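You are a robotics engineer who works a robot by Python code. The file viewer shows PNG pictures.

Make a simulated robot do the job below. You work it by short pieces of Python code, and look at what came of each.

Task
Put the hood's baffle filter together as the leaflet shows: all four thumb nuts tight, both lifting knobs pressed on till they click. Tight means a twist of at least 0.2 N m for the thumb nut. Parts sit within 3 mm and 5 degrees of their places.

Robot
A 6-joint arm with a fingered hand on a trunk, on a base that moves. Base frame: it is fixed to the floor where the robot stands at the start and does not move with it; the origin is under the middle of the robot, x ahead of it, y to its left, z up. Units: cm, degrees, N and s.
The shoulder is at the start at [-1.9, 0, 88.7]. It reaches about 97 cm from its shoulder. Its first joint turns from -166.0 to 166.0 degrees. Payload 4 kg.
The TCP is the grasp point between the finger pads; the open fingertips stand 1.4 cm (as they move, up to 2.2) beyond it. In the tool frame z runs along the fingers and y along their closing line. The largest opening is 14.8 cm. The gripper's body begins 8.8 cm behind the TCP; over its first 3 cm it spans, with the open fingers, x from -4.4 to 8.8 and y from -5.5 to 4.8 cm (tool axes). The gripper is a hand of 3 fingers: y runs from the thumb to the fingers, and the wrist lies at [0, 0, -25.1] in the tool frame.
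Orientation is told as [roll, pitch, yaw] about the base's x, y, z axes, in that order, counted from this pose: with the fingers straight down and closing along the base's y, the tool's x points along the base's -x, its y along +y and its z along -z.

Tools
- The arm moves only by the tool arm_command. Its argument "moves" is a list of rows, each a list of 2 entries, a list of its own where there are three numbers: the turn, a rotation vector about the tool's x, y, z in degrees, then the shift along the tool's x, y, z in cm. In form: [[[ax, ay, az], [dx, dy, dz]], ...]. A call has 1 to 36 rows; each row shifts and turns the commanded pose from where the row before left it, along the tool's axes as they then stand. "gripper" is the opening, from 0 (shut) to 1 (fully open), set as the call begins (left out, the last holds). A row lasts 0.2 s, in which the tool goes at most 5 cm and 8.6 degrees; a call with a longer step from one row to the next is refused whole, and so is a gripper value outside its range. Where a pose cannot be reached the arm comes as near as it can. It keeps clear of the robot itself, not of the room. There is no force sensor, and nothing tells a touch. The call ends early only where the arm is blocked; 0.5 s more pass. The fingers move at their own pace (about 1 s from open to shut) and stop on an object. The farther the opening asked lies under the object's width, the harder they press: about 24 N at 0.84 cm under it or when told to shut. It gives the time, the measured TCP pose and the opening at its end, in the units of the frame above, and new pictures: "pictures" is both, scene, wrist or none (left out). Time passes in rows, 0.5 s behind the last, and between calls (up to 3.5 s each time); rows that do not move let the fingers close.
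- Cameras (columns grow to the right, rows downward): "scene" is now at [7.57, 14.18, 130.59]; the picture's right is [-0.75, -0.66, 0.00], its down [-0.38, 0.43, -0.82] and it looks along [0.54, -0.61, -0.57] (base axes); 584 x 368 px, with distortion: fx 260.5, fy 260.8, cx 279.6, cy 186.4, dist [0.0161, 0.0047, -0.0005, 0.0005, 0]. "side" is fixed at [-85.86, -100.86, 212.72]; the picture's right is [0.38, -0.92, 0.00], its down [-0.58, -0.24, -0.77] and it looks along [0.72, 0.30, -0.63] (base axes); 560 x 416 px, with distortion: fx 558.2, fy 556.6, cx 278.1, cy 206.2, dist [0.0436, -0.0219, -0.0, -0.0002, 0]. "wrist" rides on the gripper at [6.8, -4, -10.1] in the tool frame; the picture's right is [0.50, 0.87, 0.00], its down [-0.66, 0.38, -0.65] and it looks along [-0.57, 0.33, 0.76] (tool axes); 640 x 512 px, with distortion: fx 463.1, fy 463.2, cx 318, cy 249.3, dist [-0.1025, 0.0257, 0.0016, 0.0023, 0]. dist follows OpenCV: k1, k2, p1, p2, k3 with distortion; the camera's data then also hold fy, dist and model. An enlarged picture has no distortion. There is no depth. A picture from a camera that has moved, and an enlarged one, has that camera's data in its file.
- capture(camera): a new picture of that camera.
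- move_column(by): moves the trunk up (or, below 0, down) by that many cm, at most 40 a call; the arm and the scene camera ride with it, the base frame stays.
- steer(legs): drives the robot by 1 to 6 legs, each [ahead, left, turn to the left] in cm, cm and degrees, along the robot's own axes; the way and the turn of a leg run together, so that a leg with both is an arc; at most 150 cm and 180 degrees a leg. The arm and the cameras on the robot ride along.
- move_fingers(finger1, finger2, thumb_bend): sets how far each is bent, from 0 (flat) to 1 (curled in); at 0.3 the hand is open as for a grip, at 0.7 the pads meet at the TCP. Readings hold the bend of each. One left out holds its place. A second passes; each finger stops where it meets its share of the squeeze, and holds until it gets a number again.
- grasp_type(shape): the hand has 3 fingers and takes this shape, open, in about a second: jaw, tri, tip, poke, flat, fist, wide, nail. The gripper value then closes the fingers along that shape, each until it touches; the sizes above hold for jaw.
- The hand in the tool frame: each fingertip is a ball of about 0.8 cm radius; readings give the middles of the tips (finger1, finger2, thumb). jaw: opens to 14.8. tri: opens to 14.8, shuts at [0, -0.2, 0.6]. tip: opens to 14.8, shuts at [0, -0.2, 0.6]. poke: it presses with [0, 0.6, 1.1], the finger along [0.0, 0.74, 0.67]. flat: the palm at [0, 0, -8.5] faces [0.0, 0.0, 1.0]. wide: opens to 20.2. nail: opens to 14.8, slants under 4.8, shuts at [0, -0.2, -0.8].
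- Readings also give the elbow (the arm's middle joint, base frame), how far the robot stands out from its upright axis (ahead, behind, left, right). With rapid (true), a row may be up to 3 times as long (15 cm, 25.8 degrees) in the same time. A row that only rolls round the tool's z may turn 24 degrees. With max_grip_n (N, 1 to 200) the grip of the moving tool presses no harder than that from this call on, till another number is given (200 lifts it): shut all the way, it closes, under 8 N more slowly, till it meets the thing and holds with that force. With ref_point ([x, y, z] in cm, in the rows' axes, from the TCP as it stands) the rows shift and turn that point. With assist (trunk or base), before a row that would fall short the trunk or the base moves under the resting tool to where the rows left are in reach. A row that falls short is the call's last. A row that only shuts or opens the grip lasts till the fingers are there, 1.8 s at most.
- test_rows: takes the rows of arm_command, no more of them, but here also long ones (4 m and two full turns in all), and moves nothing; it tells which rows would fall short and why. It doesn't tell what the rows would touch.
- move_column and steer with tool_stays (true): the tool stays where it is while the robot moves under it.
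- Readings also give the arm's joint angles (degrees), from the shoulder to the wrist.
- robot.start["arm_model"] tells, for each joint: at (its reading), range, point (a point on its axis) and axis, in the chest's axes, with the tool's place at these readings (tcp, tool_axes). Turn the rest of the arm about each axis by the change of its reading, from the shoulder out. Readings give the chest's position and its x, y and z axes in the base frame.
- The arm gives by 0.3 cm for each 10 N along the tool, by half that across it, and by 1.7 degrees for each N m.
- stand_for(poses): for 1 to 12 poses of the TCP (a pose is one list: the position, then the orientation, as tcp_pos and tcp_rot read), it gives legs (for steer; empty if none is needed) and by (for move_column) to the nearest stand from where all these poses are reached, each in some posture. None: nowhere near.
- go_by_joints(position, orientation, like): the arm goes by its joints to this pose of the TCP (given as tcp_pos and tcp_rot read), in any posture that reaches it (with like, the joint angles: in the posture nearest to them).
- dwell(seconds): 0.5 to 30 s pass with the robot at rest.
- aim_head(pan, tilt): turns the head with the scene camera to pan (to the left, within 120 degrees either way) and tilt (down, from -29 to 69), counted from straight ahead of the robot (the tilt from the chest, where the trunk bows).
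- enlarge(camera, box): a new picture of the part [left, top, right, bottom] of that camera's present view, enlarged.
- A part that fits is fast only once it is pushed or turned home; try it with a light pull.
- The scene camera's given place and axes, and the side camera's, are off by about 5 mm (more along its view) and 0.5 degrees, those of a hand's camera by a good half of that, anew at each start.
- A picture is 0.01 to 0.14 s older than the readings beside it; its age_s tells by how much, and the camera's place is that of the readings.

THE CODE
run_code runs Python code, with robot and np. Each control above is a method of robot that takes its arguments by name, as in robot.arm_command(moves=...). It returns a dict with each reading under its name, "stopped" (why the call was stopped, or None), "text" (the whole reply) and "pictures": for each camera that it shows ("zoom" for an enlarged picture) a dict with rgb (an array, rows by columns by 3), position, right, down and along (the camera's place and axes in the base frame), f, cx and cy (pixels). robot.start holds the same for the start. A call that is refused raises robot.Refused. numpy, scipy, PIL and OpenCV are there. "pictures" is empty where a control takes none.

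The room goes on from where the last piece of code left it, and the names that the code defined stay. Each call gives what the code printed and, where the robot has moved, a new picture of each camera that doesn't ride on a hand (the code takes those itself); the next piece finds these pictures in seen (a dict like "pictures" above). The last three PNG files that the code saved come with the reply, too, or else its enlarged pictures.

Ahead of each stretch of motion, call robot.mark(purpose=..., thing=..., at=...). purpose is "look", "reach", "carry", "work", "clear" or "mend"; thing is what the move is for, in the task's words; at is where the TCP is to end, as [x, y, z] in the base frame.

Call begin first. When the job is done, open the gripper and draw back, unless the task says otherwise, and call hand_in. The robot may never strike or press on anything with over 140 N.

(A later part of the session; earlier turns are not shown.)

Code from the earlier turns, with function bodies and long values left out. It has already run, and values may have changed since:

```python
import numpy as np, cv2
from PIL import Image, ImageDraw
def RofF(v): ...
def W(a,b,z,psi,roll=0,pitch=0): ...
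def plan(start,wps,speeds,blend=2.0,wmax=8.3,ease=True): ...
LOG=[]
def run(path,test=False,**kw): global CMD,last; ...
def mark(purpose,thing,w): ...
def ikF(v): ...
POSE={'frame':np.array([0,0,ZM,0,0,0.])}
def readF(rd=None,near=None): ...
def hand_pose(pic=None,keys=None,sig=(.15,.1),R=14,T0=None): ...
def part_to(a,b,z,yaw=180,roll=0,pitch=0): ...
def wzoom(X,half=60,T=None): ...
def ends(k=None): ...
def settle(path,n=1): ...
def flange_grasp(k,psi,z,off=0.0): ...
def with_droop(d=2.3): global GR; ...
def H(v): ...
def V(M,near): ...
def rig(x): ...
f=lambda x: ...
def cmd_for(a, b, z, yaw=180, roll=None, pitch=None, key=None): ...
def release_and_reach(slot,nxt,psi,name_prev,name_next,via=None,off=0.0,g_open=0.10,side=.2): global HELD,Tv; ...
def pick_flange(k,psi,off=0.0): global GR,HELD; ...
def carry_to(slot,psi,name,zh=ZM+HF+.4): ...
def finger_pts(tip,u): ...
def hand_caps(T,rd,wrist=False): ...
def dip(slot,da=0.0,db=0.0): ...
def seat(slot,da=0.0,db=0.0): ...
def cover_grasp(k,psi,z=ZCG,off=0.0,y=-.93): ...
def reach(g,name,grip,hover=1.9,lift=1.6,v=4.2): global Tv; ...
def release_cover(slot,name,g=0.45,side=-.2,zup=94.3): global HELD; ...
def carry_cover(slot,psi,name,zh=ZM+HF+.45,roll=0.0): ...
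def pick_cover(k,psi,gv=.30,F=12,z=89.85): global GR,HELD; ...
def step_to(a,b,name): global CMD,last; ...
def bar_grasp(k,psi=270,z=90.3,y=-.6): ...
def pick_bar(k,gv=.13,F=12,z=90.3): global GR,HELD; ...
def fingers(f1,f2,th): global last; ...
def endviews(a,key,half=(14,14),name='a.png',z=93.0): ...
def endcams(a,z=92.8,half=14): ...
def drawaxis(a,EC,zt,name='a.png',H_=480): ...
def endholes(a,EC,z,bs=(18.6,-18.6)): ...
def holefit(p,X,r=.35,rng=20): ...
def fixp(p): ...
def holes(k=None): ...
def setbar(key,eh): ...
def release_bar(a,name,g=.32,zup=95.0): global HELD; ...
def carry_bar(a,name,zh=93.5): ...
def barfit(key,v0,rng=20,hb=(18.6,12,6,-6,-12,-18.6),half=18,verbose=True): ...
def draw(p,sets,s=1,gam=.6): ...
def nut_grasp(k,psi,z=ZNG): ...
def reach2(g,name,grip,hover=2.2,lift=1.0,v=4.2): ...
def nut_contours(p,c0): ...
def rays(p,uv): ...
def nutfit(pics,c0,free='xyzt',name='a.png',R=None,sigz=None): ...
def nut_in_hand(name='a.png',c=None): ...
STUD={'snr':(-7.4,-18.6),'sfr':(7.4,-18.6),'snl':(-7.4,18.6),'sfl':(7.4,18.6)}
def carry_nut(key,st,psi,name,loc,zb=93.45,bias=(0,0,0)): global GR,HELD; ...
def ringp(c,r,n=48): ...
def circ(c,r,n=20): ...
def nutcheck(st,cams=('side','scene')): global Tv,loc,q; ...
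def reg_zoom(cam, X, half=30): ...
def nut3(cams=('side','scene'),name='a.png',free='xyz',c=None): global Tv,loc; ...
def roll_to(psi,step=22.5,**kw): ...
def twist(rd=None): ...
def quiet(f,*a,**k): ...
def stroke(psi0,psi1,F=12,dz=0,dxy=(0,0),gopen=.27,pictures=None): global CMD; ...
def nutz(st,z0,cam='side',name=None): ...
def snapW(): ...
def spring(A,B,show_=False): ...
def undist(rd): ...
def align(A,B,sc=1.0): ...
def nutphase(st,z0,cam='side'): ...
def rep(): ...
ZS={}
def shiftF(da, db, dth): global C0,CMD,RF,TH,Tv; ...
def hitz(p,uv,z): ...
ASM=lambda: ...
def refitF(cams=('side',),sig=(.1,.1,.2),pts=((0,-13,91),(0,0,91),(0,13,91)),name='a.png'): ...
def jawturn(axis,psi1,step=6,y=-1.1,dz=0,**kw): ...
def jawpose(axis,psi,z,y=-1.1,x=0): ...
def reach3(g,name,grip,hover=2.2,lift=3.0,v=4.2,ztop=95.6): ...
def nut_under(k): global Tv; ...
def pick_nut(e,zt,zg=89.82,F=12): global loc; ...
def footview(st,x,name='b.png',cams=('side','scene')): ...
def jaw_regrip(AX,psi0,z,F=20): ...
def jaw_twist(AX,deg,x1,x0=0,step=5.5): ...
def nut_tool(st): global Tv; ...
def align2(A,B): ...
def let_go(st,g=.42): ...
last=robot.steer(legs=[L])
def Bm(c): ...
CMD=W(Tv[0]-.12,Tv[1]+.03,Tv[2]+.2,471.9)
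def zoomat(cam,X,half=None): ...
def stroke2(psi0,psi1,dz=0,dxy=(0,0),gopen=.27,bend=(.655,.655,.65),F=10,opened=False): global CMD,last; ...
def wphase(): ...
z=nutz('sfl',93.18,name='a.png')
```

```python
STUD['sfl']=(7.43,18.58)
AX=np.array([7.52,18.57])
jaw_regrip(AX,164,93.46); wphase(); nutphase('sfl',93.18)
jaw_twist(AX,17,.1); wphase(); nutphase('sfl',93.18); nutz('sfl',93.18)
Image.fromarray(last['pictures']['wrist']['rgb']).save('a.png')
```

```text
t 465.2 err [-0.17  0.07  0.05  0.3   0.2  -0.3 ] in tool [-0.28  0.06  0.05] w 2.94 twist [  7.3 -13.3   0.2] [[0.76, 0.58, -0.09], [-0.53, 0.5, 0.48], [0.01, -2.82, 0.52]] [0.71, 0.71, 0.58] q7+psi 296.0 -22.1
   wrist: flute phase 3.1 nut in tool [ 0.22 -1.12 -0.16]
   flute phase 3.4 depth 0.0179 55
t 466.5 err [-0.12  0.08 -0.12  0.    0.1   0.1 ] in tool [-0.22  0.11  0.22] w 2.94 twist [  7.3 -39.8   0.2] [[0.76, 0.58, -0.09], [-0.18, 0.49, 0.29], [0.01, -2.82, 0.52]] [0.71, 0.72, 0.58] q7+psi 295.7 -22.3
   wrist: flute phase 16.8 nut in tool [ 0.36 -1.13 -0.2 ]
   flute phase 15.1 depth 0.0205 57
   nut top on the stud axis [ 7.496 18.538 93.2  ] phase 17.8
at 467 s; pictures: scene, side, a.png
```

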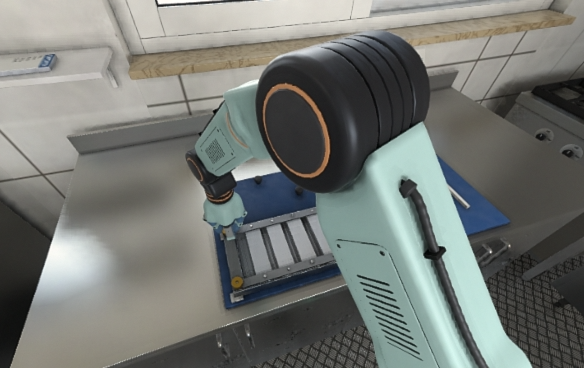

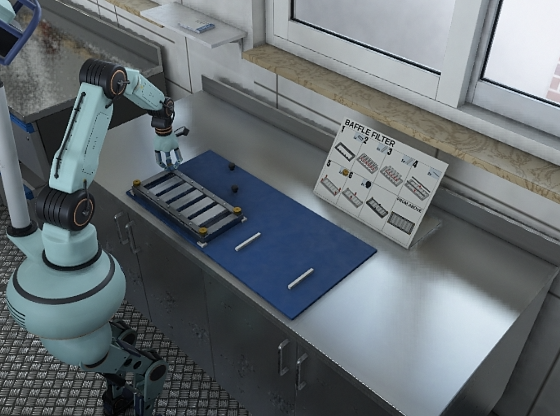

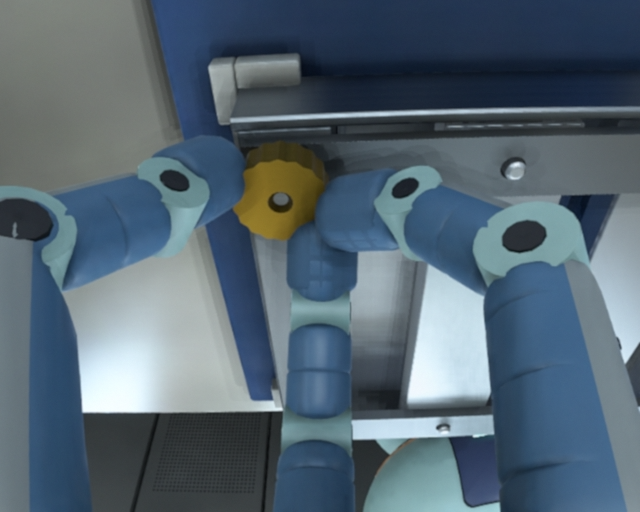

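```python
STUD['sfl']=(7.49,18.54)
jaw_twist(AX,17,.15,.1); nutphase('sfl',93.19); nutz('sfl',93.19); wphase()
Image.fromarray(last['pictures']['wrist']['rgb']).save('a.png')
let_go('sfl'); wphase(); nutz('sfl',93.19)
```

```text
t 467.8 err [-0.02 -0.07 -0.13 -0.2  -0.1   0.3 ] in tool [0.   0.19 0.23] w 2.94 twist [ -3.2 -36.2   0.2] [[0.89, 0.45, -0.01], [-0.19, 0.43, 0.44], [0.01, -2.82, 0.52]] [0.71, 0.72, 0.58] q7+psi 295.7 -22.6
   flute phase 4.7 depth 0.0143 64
   nut top on the stud axis [ 7.496 18.536 93.187] phase 2.6
   wrist: flute phase 2.9 nut in tool [ 0.4  -1.21 -0.19]
   nut in tool [ 0.35 -1.12  0.1 ] vision-cmd [-0.17  0.11 -0.24 -0.54  0.11  0.49]
   nut in tool [ 0.09 -1.13  0.17] vision-cmd [-0.02 -0.09 -0.17 -0.58 -0.03 -0.14]
   sprang [ 0.17 -0.16  0.09  0.1   0.03 -0.57] (35747, 3379, 0.16) side force (tool) [-16.   1.] twist about the TCP 0.33 about the nut 0.17
   flute phase 3.7 depth 0.0204 46
   wrist: flute phase 3.6 nut in tool [ 0.16 -1.2  -0.12]
   nut top on the stud axis [ 7.496 18.536 93.19 ] phase 22.4
at 469 s; pictures: scene, side, a.png
```

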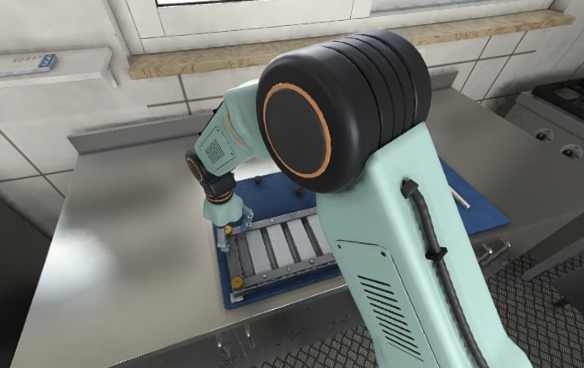

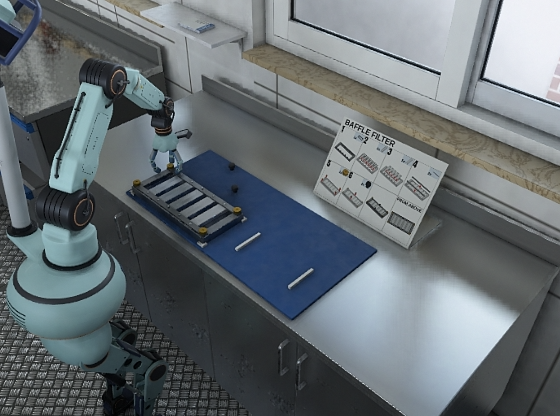

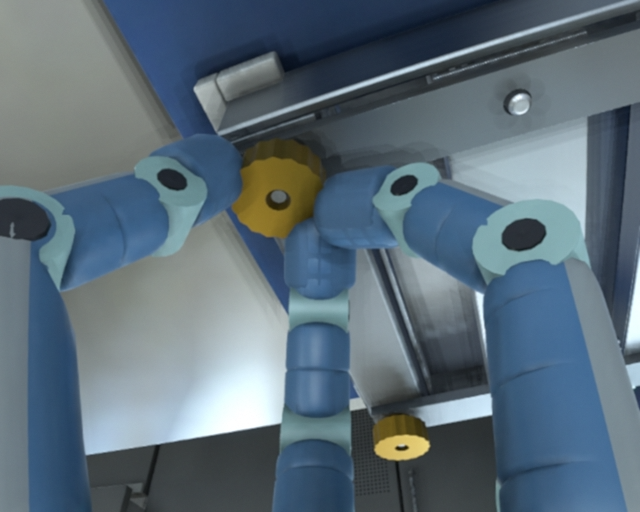

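```python
AX=np.array([7.59,18.61])
def jaw_again(AX,psi0,z,F=20):
    c=CMD.copy(); e=RofF(c).T@(np.r_[AX,c[2]]-c[:3]); n=max(3,int(np.ceil(abs(psi0-c[5])/8.4))); t=np.arange(1,n+1)/n
    quiet(run,np.array([jawpose(AX,c[5]+(psi0-c[5])*s,c[2]+(z-c[2])*s,e[1]+(-1.1-e[1])*s,e[0]*(1-s)) for s in t]))
    quiet(run,[CMD],gripper=0.0,max_grip_n=F,pictures='wrist'); rep()
jaw_again(AX,164,93.46); wphase(); nutphase('sfl',93.19)
jaw_twist(AX,17,.1); wphase(); nutphase('sfl',93.19); nutz('sfl',93.19)
Image.fromarray(last['pictures']['wrist']['rgb']).save('a.png')
```

```text
t 472.9 err [ 0.16 -0.19  0.04 -0.1   0.6  -0.3 ] in tool [0.11 0.22 0.06] w 2.31 twist [ 4.8 -6.8 -0.2] [[0.79, 0.55, 0.61], [-0.87, 0.65, 0.58], [-0.01, -3.01, 0.63]] [0.69, 0.69, 0.58] q7+psi 295.8 -21.8
   wrist: flute phase 3.7 nut in tool [-0.01 -1.17 -0.  ]
   flute phase 2.5 depth 0.0334 45
t 474.1 err [ 0.15 -0.28 -0.08  0.    0.2  -0.  ] in tool [0.2  0.26 0.18] w 2.35 twist [ -4.2 -33.    0. ] [[0.95, 0.46, 0.5], [-0.27, 0.53, 0.38], [0.0, -2.73, 0.52]] [0.7, 0.72, 0.58] q7+psi 295.8 -22.1
   wrist: flute phase 17.8 nut in tool [ 0.02 -1.19 -0.13]
   flute phase 19.0 depth 0.0274 35
   nut top on the stud axis [ 7.453 18.564 93.18 ] phase 16.8
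at 474 s; pictures: scene, side, a.png
```

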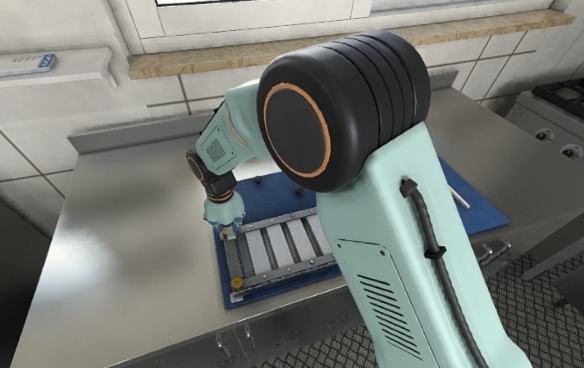

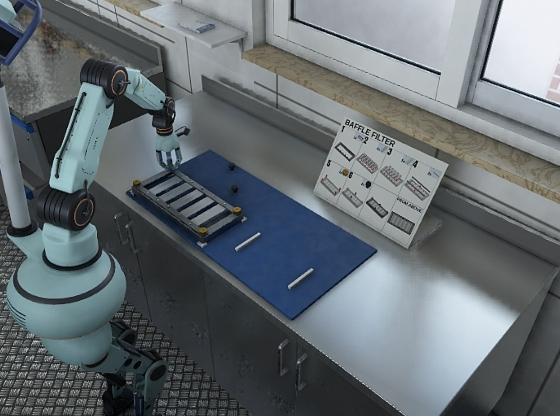

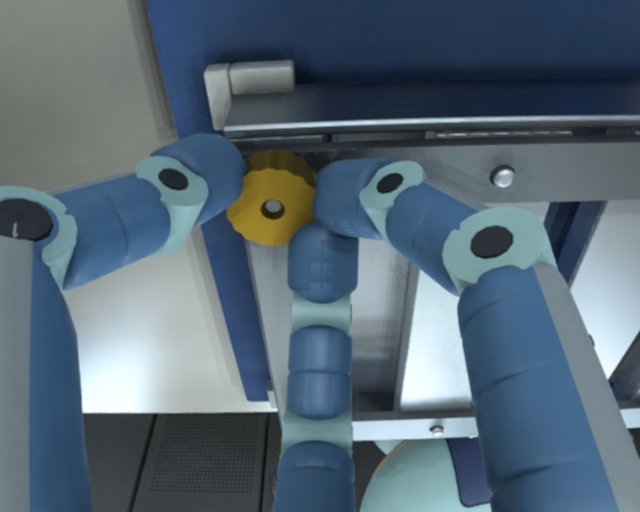

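```python
STUD['sfl']=(7.45,18.56)
jaw_twist(AX,17,.22,.1); nutphase('sfl',93.19); nutz('sfl',93.19); wphase()
Image.fromarray(last['pictures']['wrist']['rgb']).save('a.png')
let_go('sfl'); wphase(); nutz('sfl',93.19)
```

```text
t 475.2 err [ 0.04 -0.21 -0.19 -0.2   0.4   0.1 ] in tool [0.15 0.22 0.29] w 2.36 twist [ -4.2 -47.    0.8] [[0.95, 0.46, 0.5], [-0.15, 0.65, 0.45], [0.04, -2.88, 0.52]] [0.69, 0.72, 0.58] q7+psi 296.4 -22.6
   flute phase 7.3 depth 0.0203 55
   nut top on the stud axis [ 7.445 18.563 93.178] phase 9.4
   wrist: flute phase 8.0 nut in tool [ 0.02 -1.2  -0.13]
   nut in tool [-0.07 -1.09  0.17] vision-cmd [ 0.06 -0.27 -0.17 -0.56  0.55  0.44]
   nut in tool [ 0.05 -0.98  0.11] vision-cmd [ 0.06 -0.1  -0.23 -0.45  0.39 -0.19]
   sprang [ 0.02  0.18  0.   -0.03 -0.06 -0.58] (35082, 2838, 0.12) side force (tool) [8. 9.] twist about the TCP 0.34 about the nut 0.42
   flute phase 9.2 depth 0.0184 57
   wrist: flute phase 9.0 nut in tool [ 0.15 -1.07 -0.17]
   nut top on the stud axis [ 7.444 18.564 93.191] phase 9.3
at 477 s; pictures: scene, side, a.png
```

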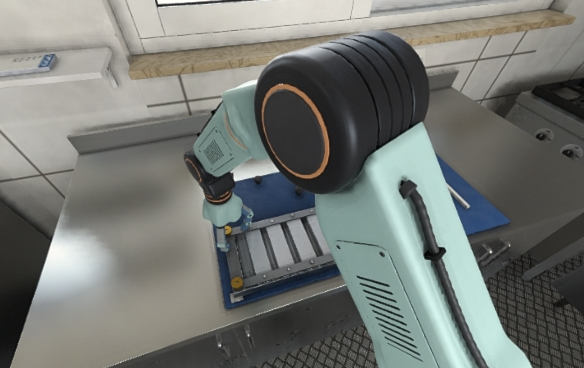

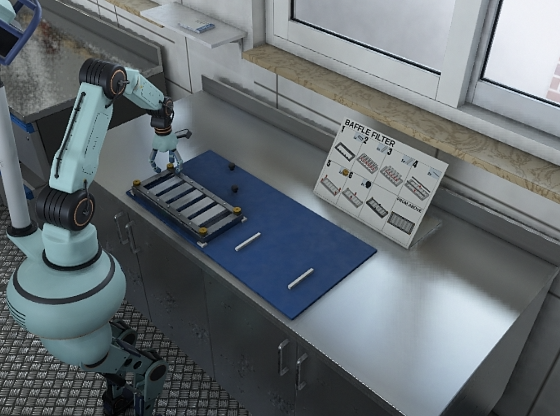

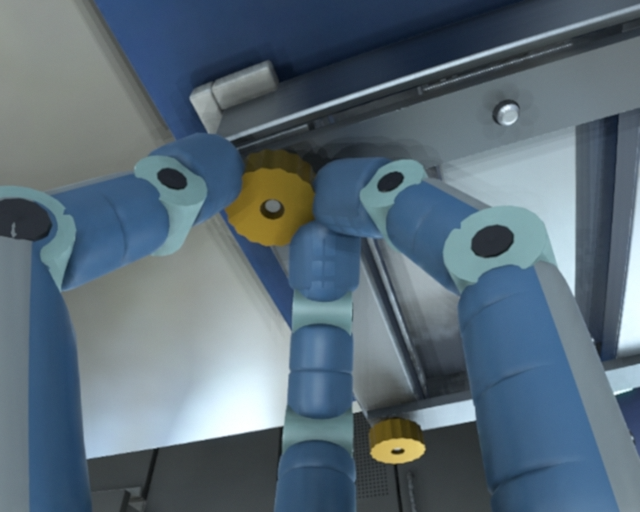

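```python
def wphase(pr=True):
    T=readF(); c=T[:3]+RofF(T)@[0,-1.1,0]; p=wzoom(c,100,T); x=quiet(nutfit,[p],c,name=None); l=RofF(T).T@(x[:3]-T[:3])
    if pr: print('   wrist: flute phase',round(x[5]%20,1),'nut in tool',l.round(2))
    return x[5]%20,l
def twist_on(AX,st,psi_end,step=15,xs=(.08,.15,.2,.22,.22,.22)):
    ph,l=wphase(); x0=0; tot=0; e0=(readF()-CMD)[:3]
    for i in range(len(xs)):
        if CMD[5]-step<psi_end-1: break
        jaw_twist(AX,step,xs[i],x0,step=5); x0=xs[i]; p1,l=wphase(); adv=(ph-p1+3)%20-3; ph=p1; tot+=adv
        f=(RofF(CMD).T@((readF()-CMD)[:3]-e0))[:2]; print('   >> advanced',round(adv,1),'total',round(tot,1),'side give since closing',f.round(2))
        if (i>0 and adv<2.5) or np.linalg.norm(f)>.33: break
    return tot
AX=np.array([7.53,18.57])
jaw_again(AX,190,93.46); twist_on(AX,'sfl',130); nutz('sfl',93.19)
Image.fromarray(last['pictures']['wrist']['rgb']).save('a.png')
```

```text
t 481.4 err [ 0.02 -0.19 -0.15  0.    0.2  -0.5 ] in tool [-0.14  0.22  0.25] w 2.54 twist [ 1.3 -2.2  0.8] [[0.87, 0.53, 0.65], [-0.81, 0.51, 0.55], [0.04, -2.98, 0.46]] [0.7, 0.69, 0.57] q7+psi 295.5 -21.6
   wrist: flute phase 9.0 nut in tool [ 0.01 -1.2  -0.01]
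t 482.5 err [ 0.   -0.21 -0.14 -0.1   0.4   0.1 ] in tool [-0.1   0.27  0.24] w 2.41 twist [ -7.6 -46.2   0.2] [[0.92, 0.38, 0.51], [-0.15, 0.61, 0.45], [0.01, -2.93, 0.54]] [0.69, 0.72, 0.58] q7+psi 295.0 -21.7
   wrist: flute phase 8.7 nut in tool [ 0.17 -1.24 -0.12]
   >> advanced 0.4 total 0.4 side give since closing [-0.02  0.02]
t 483.6 err [-0.15 -0.06 -0.15 -0.3   0.3   0.1 ] in tool [-0.21  0.19  0.25] w 2.42 twist [ -1.1 -74.7   0.2] [[0.78, 0.43, 0.53], [0.15, 0.57, 0.34], [0.01, -2.93, 0.54]] [0.7, 0.73, 0.58] q7+psi 295.1 -21.9
   wrist: flute phase 7.9 nut in tool [ 0.37 -1.24 -0.15]
   >> advanced 0.8 total 1.1 side give since closing [-0.2  -0.07]
   nut top on the stud axis [ 7.491 18.534 93.202] phase 9.5
at 484 s; pictures: scene, side, a.png
```

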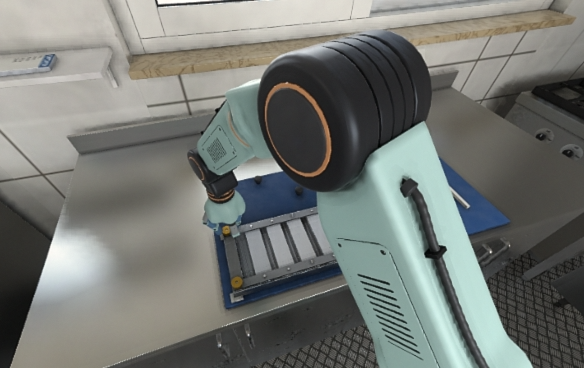

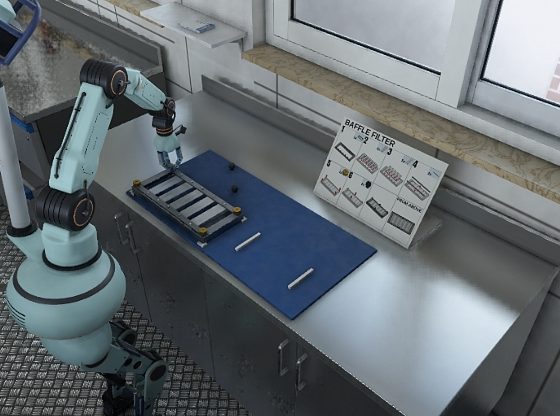

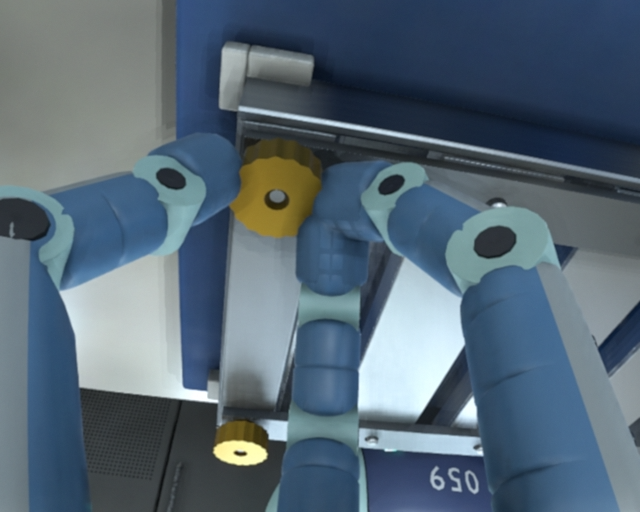

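```python
STUD['sfl']=(7.49,18.54)
mark('clear','fourth thumb nut',CMD+[0,0,3,0,0,0])
let_go('sfl'); wphase()
POSE['n1']=np.array([7.49,18.54,91.78,0,0,0.])
refitF(name=None); 
for st in STUD: nutz(st,93.16); nutphase(st,93.16)
print(ikF(W(-7.4,17.6,93.5,195)),ikF(W(7.4,-18.6,93.5,150)))
```

```text
nut in tool [ 0.31 -1.14  0.1 ] vision-cmd [-0.2  -0.02 -0.24 -0.34  0.45  0.44]
   nut in tool [ 0.16 -1.13  0.16] vision-cmd [-0.06 -0.06 -0.18 -0.28  0.33 -0.05]
   sprang [ 0.13 -0.03  0.08  0.12  0.05 -0.51] (29546, 5350, 0.15) side force (tool) [-9.  1.] twist about the TCP 0.3 about the nut 0.2
   flute phase 8.6 depth 0.0203 63
   wrist: flute phase 8.8 nut in tool [ 0.22 -1.24 -0.09]
   frame moved [ 0.047  0.003 -0.121] 0.573 TH -21.72 C0 [ 43.42 -11.48   0.  ]
   nut top on the stud axis [ -7.486 -18.539  93.141] phase 22.1
   flute phase 1.8 depth 0.0233 227
   nut top on the stud axis [  7.349 -18.596  93.119] phase 5.9
   flute phase 5.9 depth 0.0229 234
   nut top on the stud axis [-7.428 18.592 93.244] phase 18.2
   flute phase 17.9 depth 0.02 87
   nut top on the stud axis [ 7.433 18.576 93.177] phase 8.8
   flute phase 8.6 depth 0.0207 63
(array([-29.8,  16.1,   0. , 125.8,  -6.9,  31.9, 111.2]), np.float64(0.0)) (array([ 20. ,  28.9,   0. , 100.5,   3.6,  43.7,  98.2]), np.float64(0.0))
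at 485 s; pictures: scene, side, 1419_zoom.png, 1421_zoom.png, 1423_zoom.png
```

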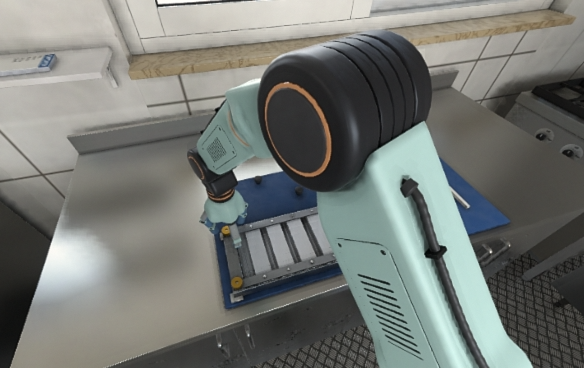

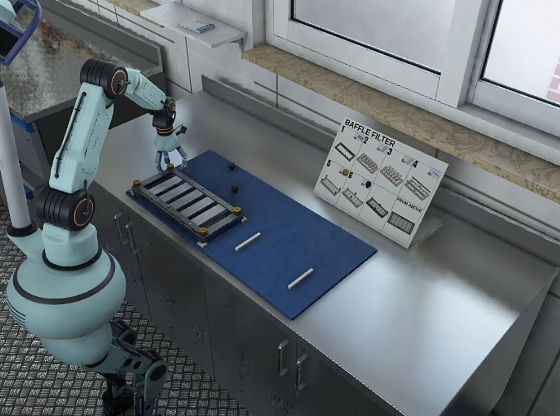

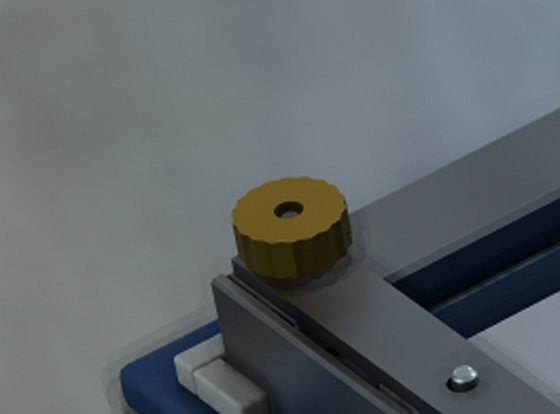

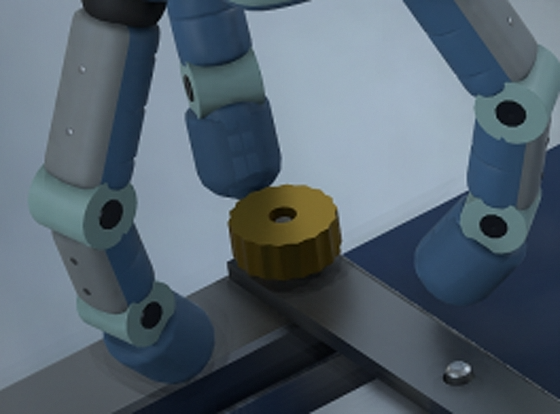

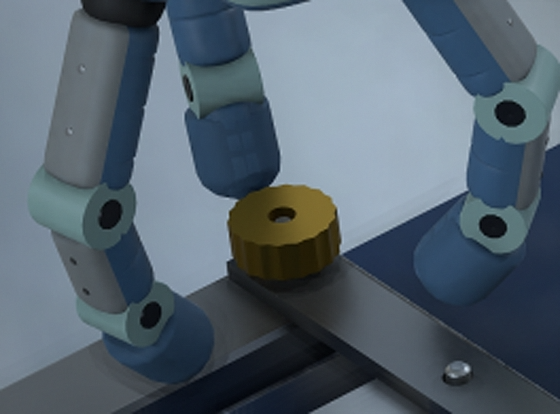

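```python
PX,PY=.78,-.70
def pinchpose(AX,psi,z): return jawpose(AX,psi,z,PY,PX)
def wph(pr=True):
    T=readF(); c=T[:3]+RofF(T)@[PX,PY,0]; p=wzoom(c,100,T); x=quiet(nutfit,[p],c,name=None); l=RofF(T).T@(x[:3]-T[:3])
    if pr: print('   wrist: flute phase',round(x[5]%20,1),'nut in tool',l.round(2))
    return x[5]%20,l
def gauge(U0,c0,l):
    # give of the hand since the unloaded picture U0 (commanded pose c0 then), and the twist that follows from it
    U1=undist(last); x,n1,n2,rr=align2(U0,U1); d=x-(CMD-c0); f=RofF(CMD).T@d[:3]/.015; tq=d[5]/1.7+(f[0]*-l[1]+f[1]*l[0])/100
    print('   give',d.round(2),rr,'force (tool)',f[:2].round(0),'twist about TCP',round(d[5]/1.7,2),'about the nut',round(tq,2)); return f,tq
ph,l=wphase(); AX=(CMD[:3]+RofF(CMD)@[l[0]-.05,l[1]+.03,0])[:2]; print(AX, CMD.round(2))
mark('work','fourth thumb nut',pinchpose(AX,160,93.46))
g=pinchpose(AX,CMD[5]+8,93.46); quiet(run,np.array([(CMD+g)/2,g]),max_grip_n=24,pictures='wrist'); U0=undist(last); c0=CMD.copy(); ph0,l=wph()
fingers(.68,.53,.66); last['pictures']=robot.capture(camera='wrist')['pictures']; ph,l=wph(); gauge(U0,c0,l); nutphase('sfl',93.18)
Image.fromarray(last['pictures']['wrist']['rgb']).save('a.png')
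```

```text
wrist: flute phase 8.9 nut in tool [ 0.23 -1.24 -0.09]
[ 7.50445781 18.674978  ] [  6.93  17.6   93.46   0.     0.   160.12]
   wrist: flute phase 9.4 nut in tool [ 0.67 -0.78 -0.1 ]
t 487.0 read [  6.81  18.19  93.35  -0.4    0.3  168.12] err [ 0.21  0.04 -0.11 -0.4   0.3  -0.  ] w 1.39 stop None q7 128.1
   tips [[1.18, 0.89, 0.69], [-3.29, 1.91, 0.59], [0.01, -1.84, 0.74]] bend [0.66, 0.53, 0.66]
   wrist: flute phase 9.0 nut in tool [ 0.67 -0.61 -0.02]
   give [ 0.03  0.15  0.05 -0.21 -0.04  0.3 ] 0.18 force (tool) [ -0. -10.] twist about TCP 0.18 about the nut 0.11
   flute phase 10.6 depth 0.0324 23
at 487 s; pictures: scene, side, a.png
```

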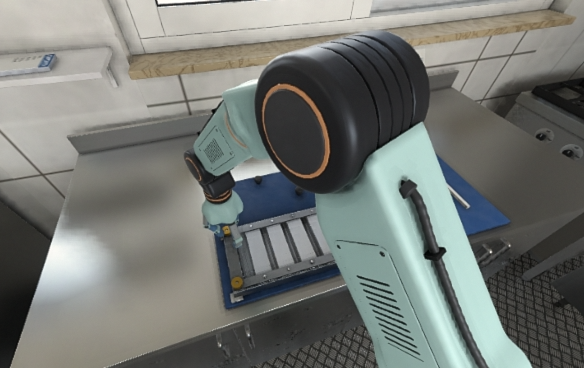

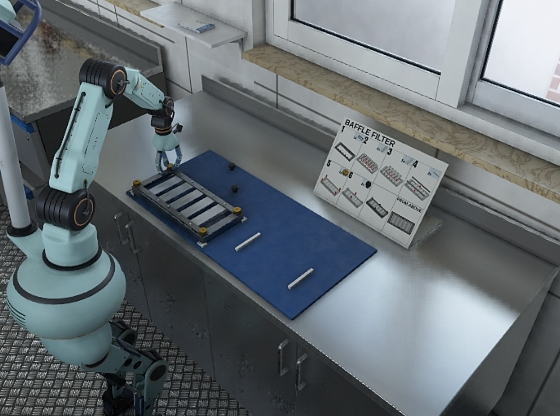

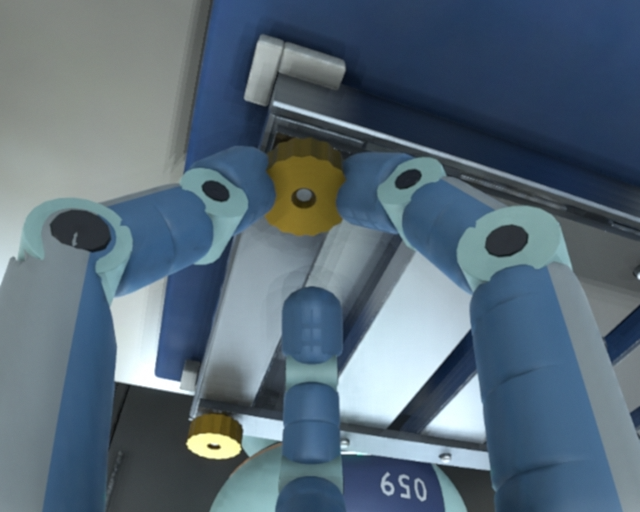

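```python
def pinch_step(AX,deg=7):
    c=CMD.copy(); quiet(run,np.array([pinchpose(AX,c[5]-deg*s,c[2]) for s in (.5,1)]),pictures='wrist')
    print('t',last['t'],'psi',CMD[5].round(1),last['fingertips'],last['bend']); ph,l=wph(); f,tq=gauge(U0,c0,l); return ph,l,f,tq
for i in range(2):
    ph,l,f,tq=pinch_step(AX); nutphase('sfl',93.18)
    if np.linalg.norm(f[:2])>20: break
Image.fromarray(last['pictures']['wrist']['rgb']).save('a.png')
```

```text
t 487.7 psi 161.1 [[1.1, 0.91, 0.7], [-3.29, 1.91, 0.59], [-0.03, -1.59, 0.58]] [0.66, 0.53, 0.65]
   wrist: flute phase 7.4 nut in tool [ 0.73 -0.53 -0.08]
   give [ 0.    0.23 -0.03  0.46  0.34  2.46] 0.36 force (tool) [ -5. -15.] twist about TCP 1.44 about the nut 1.31
   flute phase 9.3 depth 0.0187 48
t 488.4 psi 154.1 [[1.37, 0.92, 0.73], [-3.29, 1.91, 0.59], [-0.02, -1.5, 0.5]] [0.65, 0.53, 0.65]
   wrist: flute phase 8.1 nut in tool [ 0.85 -0.51 -0.07]
   give [-0.11  0.24 -0.07  0.36  0.37  0.98] 0.79 force (tool) [-13. -11.] twist about TCP 0.57 about the nut 0.41
   flute phase 9.3 depth 0.0083 61
at 488 s; pictures: scene, side, a.png
```

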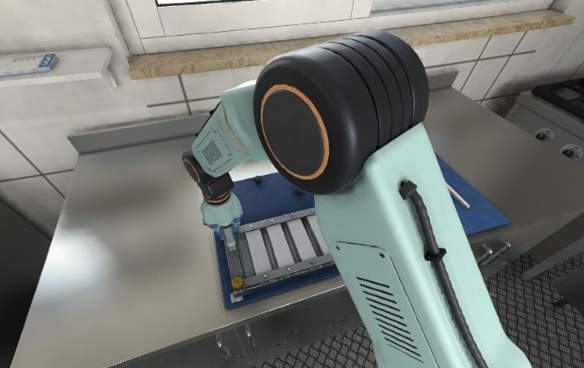

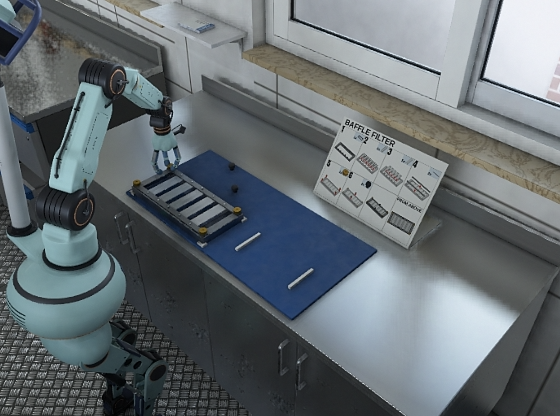

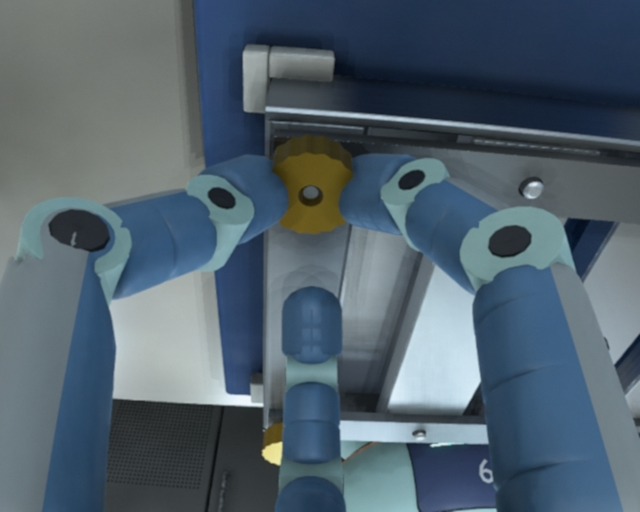

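```python
def let_go2(st,g=.42):
    global last
    last['pictures']=robot.capture(camera='wrist')['pictures']; A=undist(last); ph,l=wph(False); d=nut_tool(st)
    quiet(run,[CMD],gripper=g); last['pictures']=robot.capture(camera='wrist')['pictures']; B=undist(last); nut_tool(st); x,n1,n2,rr=align2(A,B)
    f=-RofF(CMD).T@x[:3]/.015; tq=-x[5]/1.7+(f[0]*-l[1]+f[1]*l[0])/100
    print('   sprang',x.round(2),(n1,n2,rr),'side force (tool)',f[:2].round(0),'twist about the TCP',round(-x[5]/1.7,2),'about the nut',round(tq,2),A['rd']['joint angles'],B['rd']['joint angles']); nutphase(st,93.16); return tq
STUD['sfl']=(7.43,18.58)
z=wzoom(np.array([7.43,18.58,92.8]),90,readF()); z2=zoomat('side',np.array([7.43,18.58,92.8]),12)
Image.fromarray(np.hstack([np.array(Image.fromarray(z['rgb']).resize((600,480))),np.array(Image.fromarray(z2['rgb']).resize((650,480)))])).save('a.png')
mark('clear','fourth thumb nut',CMD+[0,0,3,0,0,0])
let_go2('sfl'); wph()
```

```text
nut in tool [ 0.71 -0.42  0.22] vision-cmd [ 0.11  0.11 -0.12 -0.59  0.6   0.65]
   nut in tool [ 0.74 -0.53  0.25] vision-cmd [ 0.03  0.04 -0.1  -0.49  0.59 -0.22]
   sprang [-0.09 -0.08  0.01  0.1  -0.08 -0.88] (39714, 8309, 0.18) side force (tool) [ 3. -7.] twist about the TCP 0.52 about the nut 0.47 [-23.1, 29.4, 0.0, 100.4, -4.3, 43.0, 143.0] [-23.0, 29.2, 0.0, 100.6, -4.3, 43.0, 143.0]
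   flute phase 8.5 depth 0.0182 49
   wrist: flute phase 8.7 nut in tool [ 0.82 -0.68 -0.06]
at 489 s; pictures: scene, side, a.png
```

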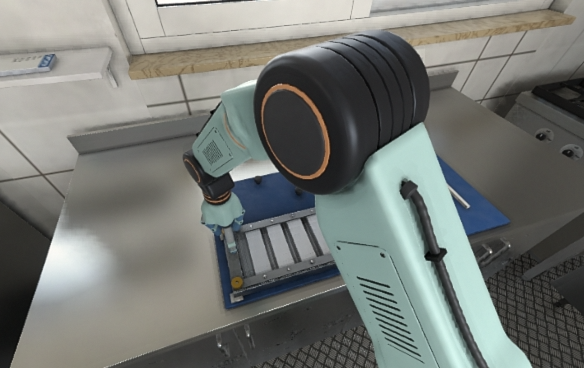

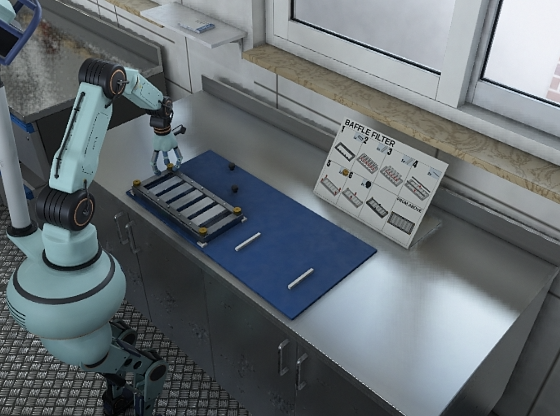

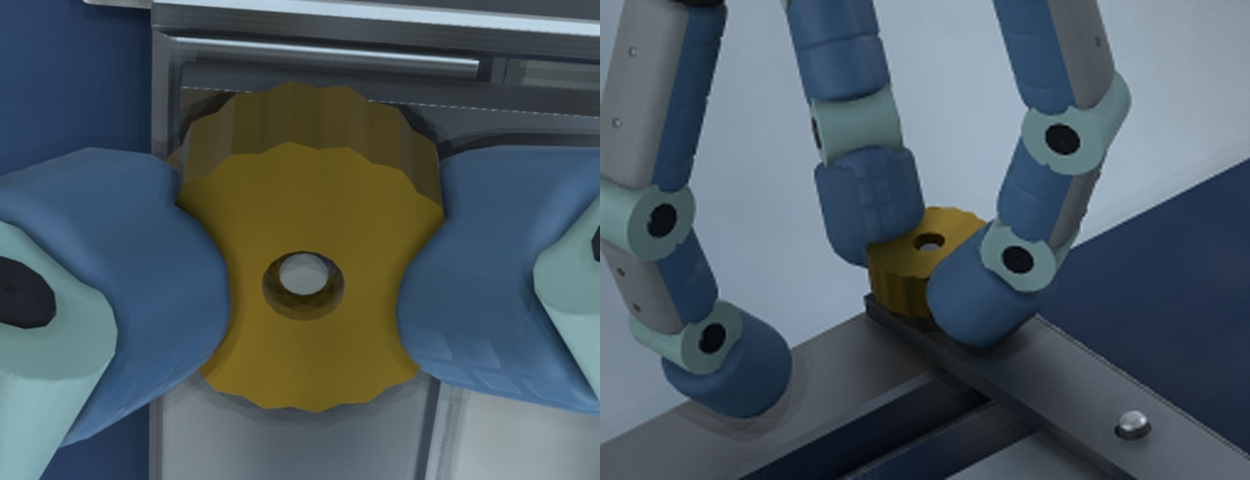

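```python
def goto_pinch(st,AX,psi,name,z=93.46):
    g=pinchpose(AX,psi,z); mark('reach',name,g)
    up=CMD+[0,0,2.8,0,0,0]; top=g+[0,0,2.9,0,0,0]
    run(settle(plan(CMD,[up,top,g+[0,0,1.0,0,0,0]],[1.4,3.5,1.0],blend=[.8,.8,0])),pictures='wrist')
    T=readF(); c=np.r_[STUD[st],93.35]; p=wzoom(c,100,T); x=nutfit([p],c,name='a.png'); l=RofF(T).T@(x[:3]-T[:3]); print('   nut in tool',l.round(2)); return l
STUD['snl']=(-7.42,18.62)
l=goto_pinch('snl',np.array([-7.33,18.63]),180,'third thumb nut')
```

```text
t 491.4 read [ -8.11  17.96  94.02   0.3    0.3  179.62] err [-0.    0.03 -0.44  0.3   0.3  -0.38] w 6.15 stop None q7 129.0
   tips [[3.4, 2.02, 0.58], [-3.36, 1.86, 0.51], [-0.02, -3.92, 0.55]] bend [0.53, 0.53, 0.53]
   nut top [-7.358 18.636 93.407] tilt [ 0.  -0.4] phase 18.1 mad 0.003
   nut in tool [ 0.74 -0.68  0.61]
at 491 s; pictures: scene, side, a.png
```

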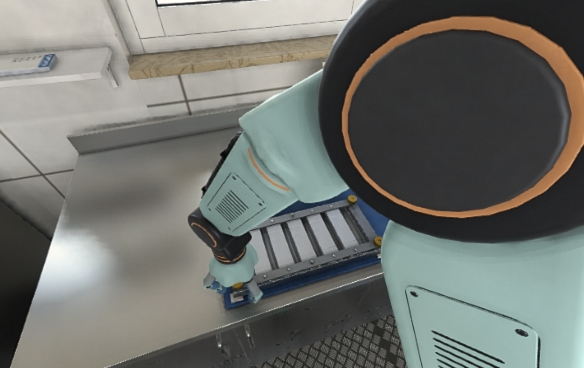

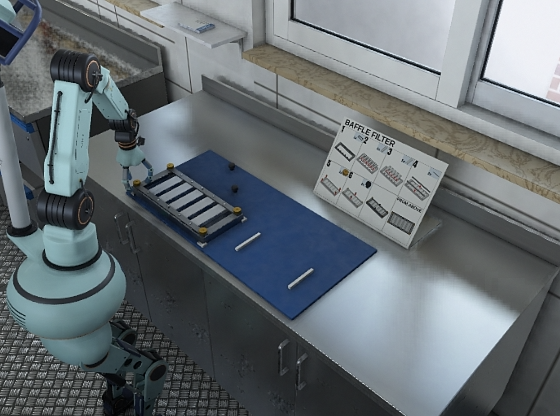

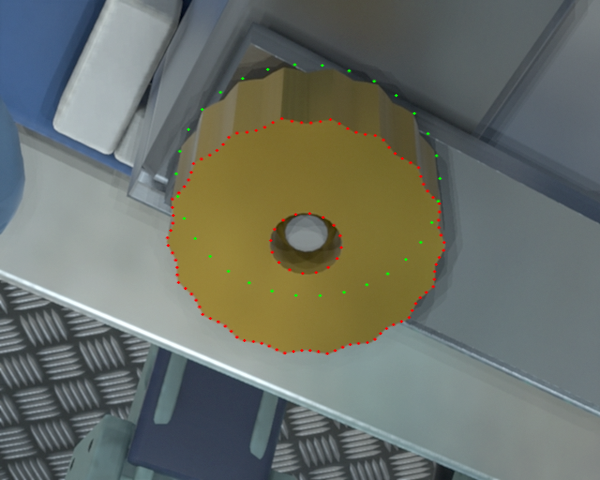

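```python
AX=np.array([-7.35,18.63])
g=pinchpose(AX,180,93.56); quiet(run,np.array([(CMD+g)/2,g]),max_grip_n=24); ph0,l=wph()
mark('work','third thumb nut',pinchpose(AX,160,93.56))
fingers(.68,.53,.66); ph,l=wph(); E0=(readF()-CMD)[:3]
def pinch_step(AX,st,deg=8):
    c=CMD.copy(); quiet(run,np.array([pinchpose(AX,c[5]-deg*s,c[2]) for s in (.5,1)]))
    print('t',last['t'],'psi',CMD[5].round(1),last['fingertips'],last['bend'],'give (tool)',(RofF(CMD).T@((readF()-CMD)[:3]-E0)).round(2)); ph,l=wph(); nutphase(st,93.2); return ph,l
for i in range(2): ph,l=pinch_step(AX,'snl')
Image.fromarray(robot.capture(camera='wrist')['pictures']['wrist']['rgb']).save('a.png')
```

```text
wrist: flute phase 17.9 nut in tool [ 0.86 -0.75 -0.16]
t 493.5 read [ -8.36  17.99  93.4    0.2    0.2  179.72] err [-0.23  0.06 -0.16  0.2   0.2  -0.28] w 1.1 stop None q7 129.1
   tips [[1.11, 0.88, 0.63], [-3.36, 1.86, 0.51], [-0.05, -1.37, 0.61]] bend [0.66, 0.53, 0.67]
   wrist: flute phase 4.3 nut in tool [ 2.64 -1.8  -2.73]
t 494.4 psi 172.0 [[0.26, 0.46, 0.22], [-3.36, 1.86, 0.51], [0.03, -1.81, 0.63]] [0.72, 0.53, 0.65] give (tool) [0.04 0.15 0.04]
   wrist: flute phase 19.3 nut in tool [ 2.67 -1.58 -2.86]
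   flute phase 16.5 depth 0.0231 77
t 495.2 psi 164.0 [[0.18, 0.65, 0.19], [-3.36, 1.86, 0.51], [0.04, -1.41, 0.62]] [0.72, 0.53, 0.66] give (tool) [-0.08 -0.09  0.01]
   wrist: flute phase 12.1 nut in tool [ 2.56 -1.68 -2.84]
   flute phase 7.4 depth 0.0057 33
at 495 s; pictures: scene, side, a.png
```

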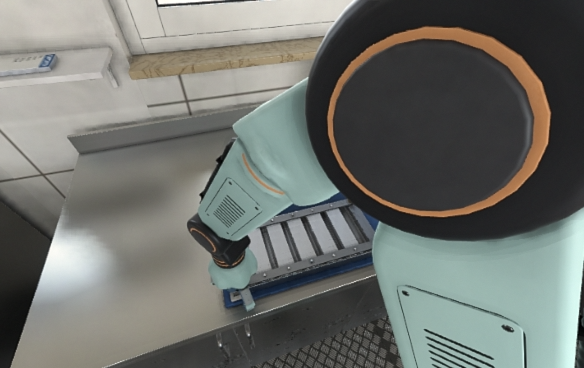

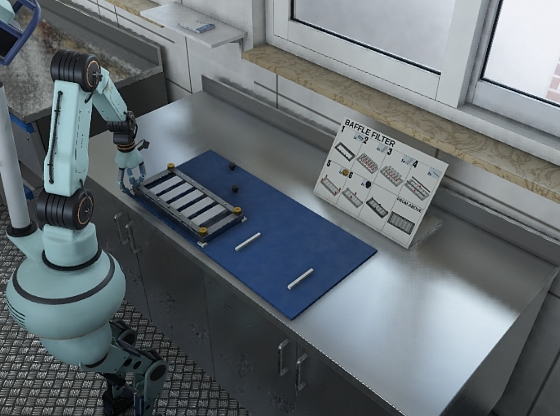

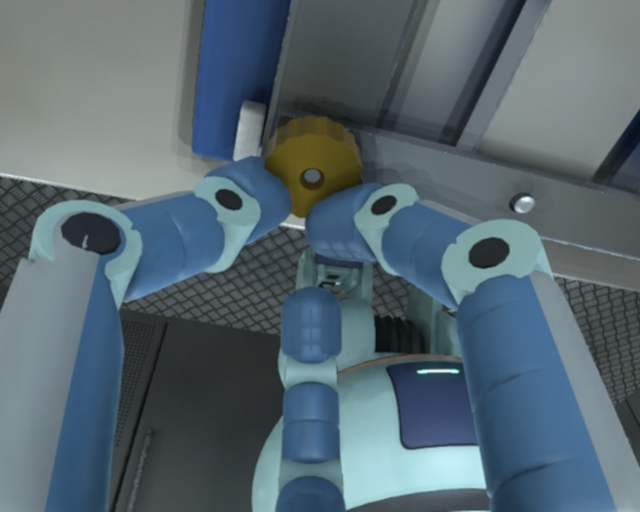

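```python
quiet(run,[CMD],gripper=.42,pictures='wrist'); rep()
refitF(name='b.png',sig=(.25,.25,.4))
for st in STUD: nutz(st,93.17); nutphase(st,93.17)
T=readF(); c=np.r_[STUD['snl'],93.35]; p=wzoom(c,100,T); x=nutfit([p],c,name='a.png'); print((RofF(T).T@(x[:3]-T[:3])).round(2),CMD.round(2))
for c_,rd in LOG[-6:]: print(rd['t'],c_.round(2),rd['fingertips'],rd['tcp_pos'])
```

```text
t 495.9 err [-0.28 -0.01 -0.29  0.4  -0.1  -0.08] in tool [-0.37  0.16  0.39] w 3.07 twist [28.4  0.1 -0.3] [[0.51, 0.83, 0.31], [-3.62, 2.08, 0.57], [-0.01, -1.8, 0.59]] [0.71, 0.52, 0.64] q7+psi 309.3 -32.0
   frame moved [ 0.14  -0.038 -0.29 ] 0.605 TH -22.01 C0 [ 43.54 -11.56   0.  ]
   nut top on the stud axis [ -7.472 -18.549  93.126] phase 1.8
   flute phase 2.0 depth 0.0234 232
   nut top on the stud axis [  7.353 -18.599  93.123] phase 6.2
   flute phase 6.0 depth 0.023 236
   nut top on the stud axis [-7.426 18.623 93.196] phase 18.0
   flute phase 18.0 depth 0.0181 19
   nut top on the stud axis [ 7.403 18.597 93.161] phase 9.0
   flute phase 8.8 depth 0.0208 91
   nut top [-7.534 18.65  93.301] tilt [ 0.5 -0.1] phase 18.1 mad 0.0032
[ 1.09 -0.82 -0.04] [ -8.52  18.17  93.56   0.     0.   164.29]
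491.4 [ -8.11  17.93  94.46   0.     0.   180.  ] [[3.4, 2.02, 0.58], [-3.36, 1.86, 0.51], [-0.02, -3.92, 0.55]] [42.37, 8.45, 93.97]
492.3 [ -8.13  17.93  93.56   0.     0.   180.  ] [[3.4, 2.02, 0.58], [-3.36, 1.86, 0.51], [-0.02, -3.92, 0.55]] [42.38, 8.44, 93.3]
493.5 [ -8.13  17.93  93.56   0.     0.   180.  ] [[1.11, 0.88, 0.63], [-3.36, 1.86, 0.51], [-0.05, -1.37, 0.61]] [42.15, 8.57, 93.35]
494.4 [ -8.22  18.05  93.56   0.     0.   172.  ] [[0.26, 0.46, 0.22], [-3.36, 1.86, 0.51], [0.03, -1.81, 0.63]] [42.07, 8.56, 93.31]
495.2 [ -8.29  18.17  93.56   0.     0.   164.  ] [[0.18, 0.65, 0.19], [-3.36, 1.86, 0.51], [0.04, -1.41, 0.62]] [42.08, 8.98, 93.34]
495.9 [ -8.29  18.17  93.56   0.     0.   164.  ] [[0.51, 0.83, 0.31], [-3.62, 2.08, 0.57], [-0.01, -1.8, 0.59]] [42.02, 8.81, 93.22]
at 496 s; pictures: scene, side, b.png, a.png
```

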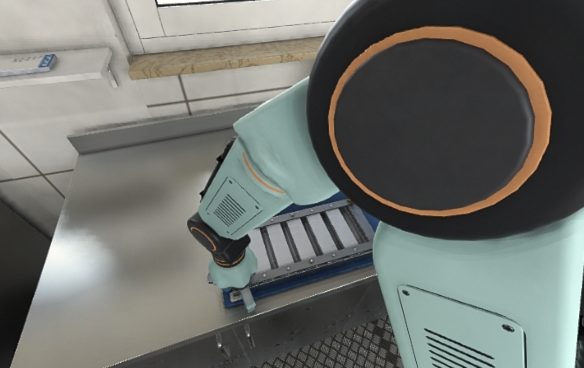

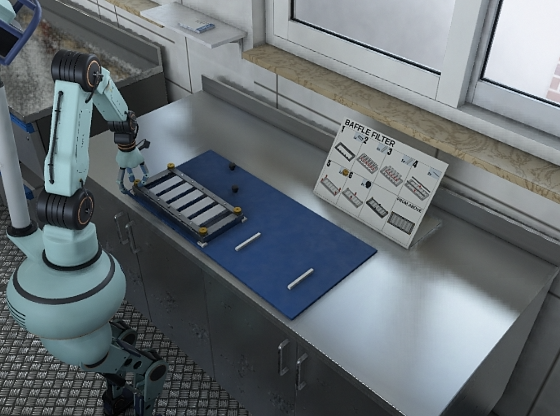

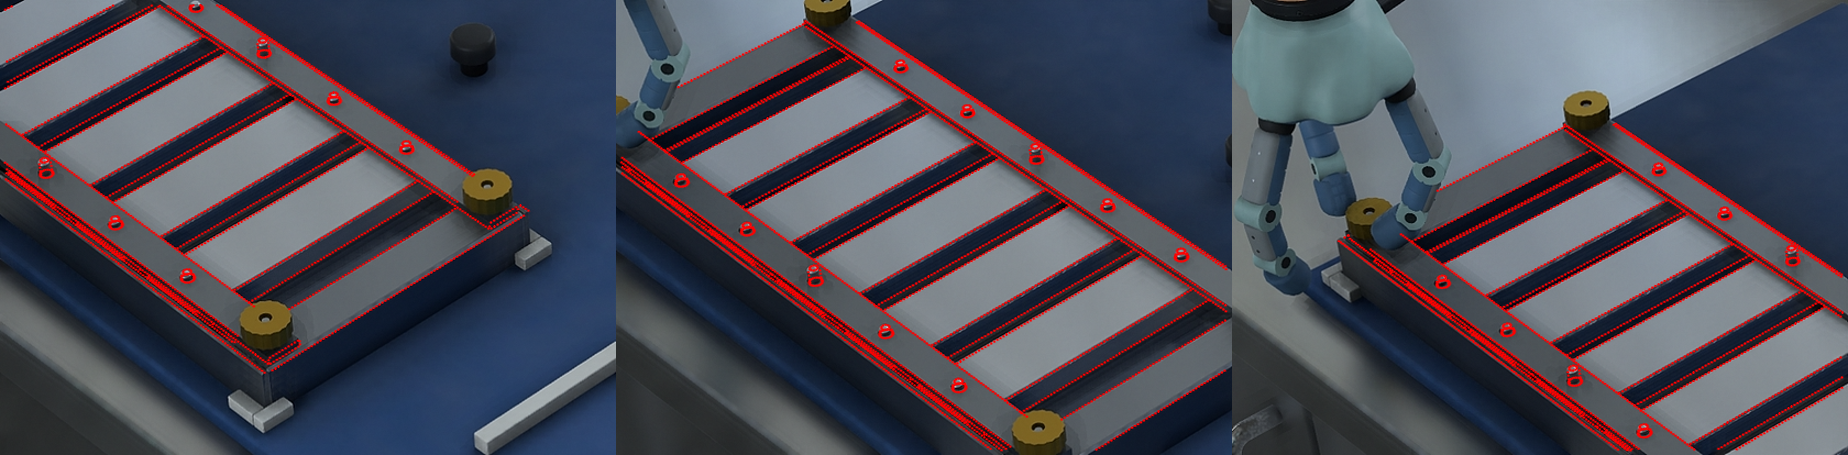

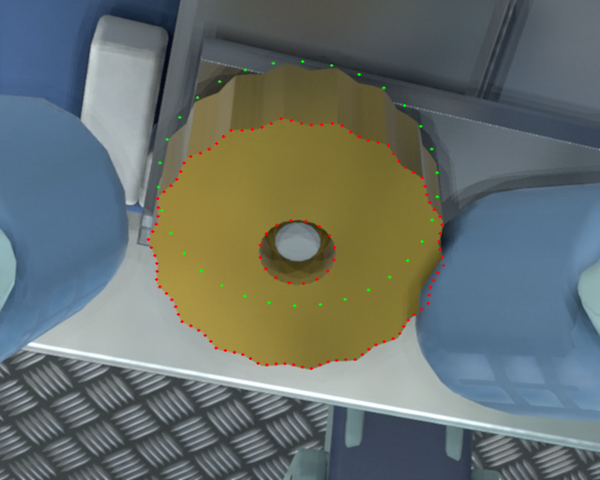

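```python
r_=robot.capture(camera='wrist'); print(r_['text'])
z2=zoomat('side',np.array([-7.43,18.6,93.5]),16)
Image.fromarray(np.hstack([np.array(Image.fromarray(r_['pictures']['wrist']['rgb']).resize((600,480))),np.array(Image.fromarray(z2['rgb']).resize((650,480)))])).save('a.png')
for k in ('k1','k2'):
    c=POSE[k][:3]; ims=[]
    for cam in ('side','scene'):
        p=zoomat(cam,c+[0,0,1.3],9 if cam=='side' else 10); ZS[k,cam]=p
        ims.append(draw(p,[(ringp(c+[0,0,2.4],1.25),(255,0,0)),(ringp(c,.75),(0,255,0))],s=420/p['rgb'].shape[0],gam=.55))
    Image.fromarray(np.hstack(ims)).save('b.png' if k=='k1' else 'c.png')
```

```text
taken
at 496 s; pictures: a.png, b.png, c.png
```

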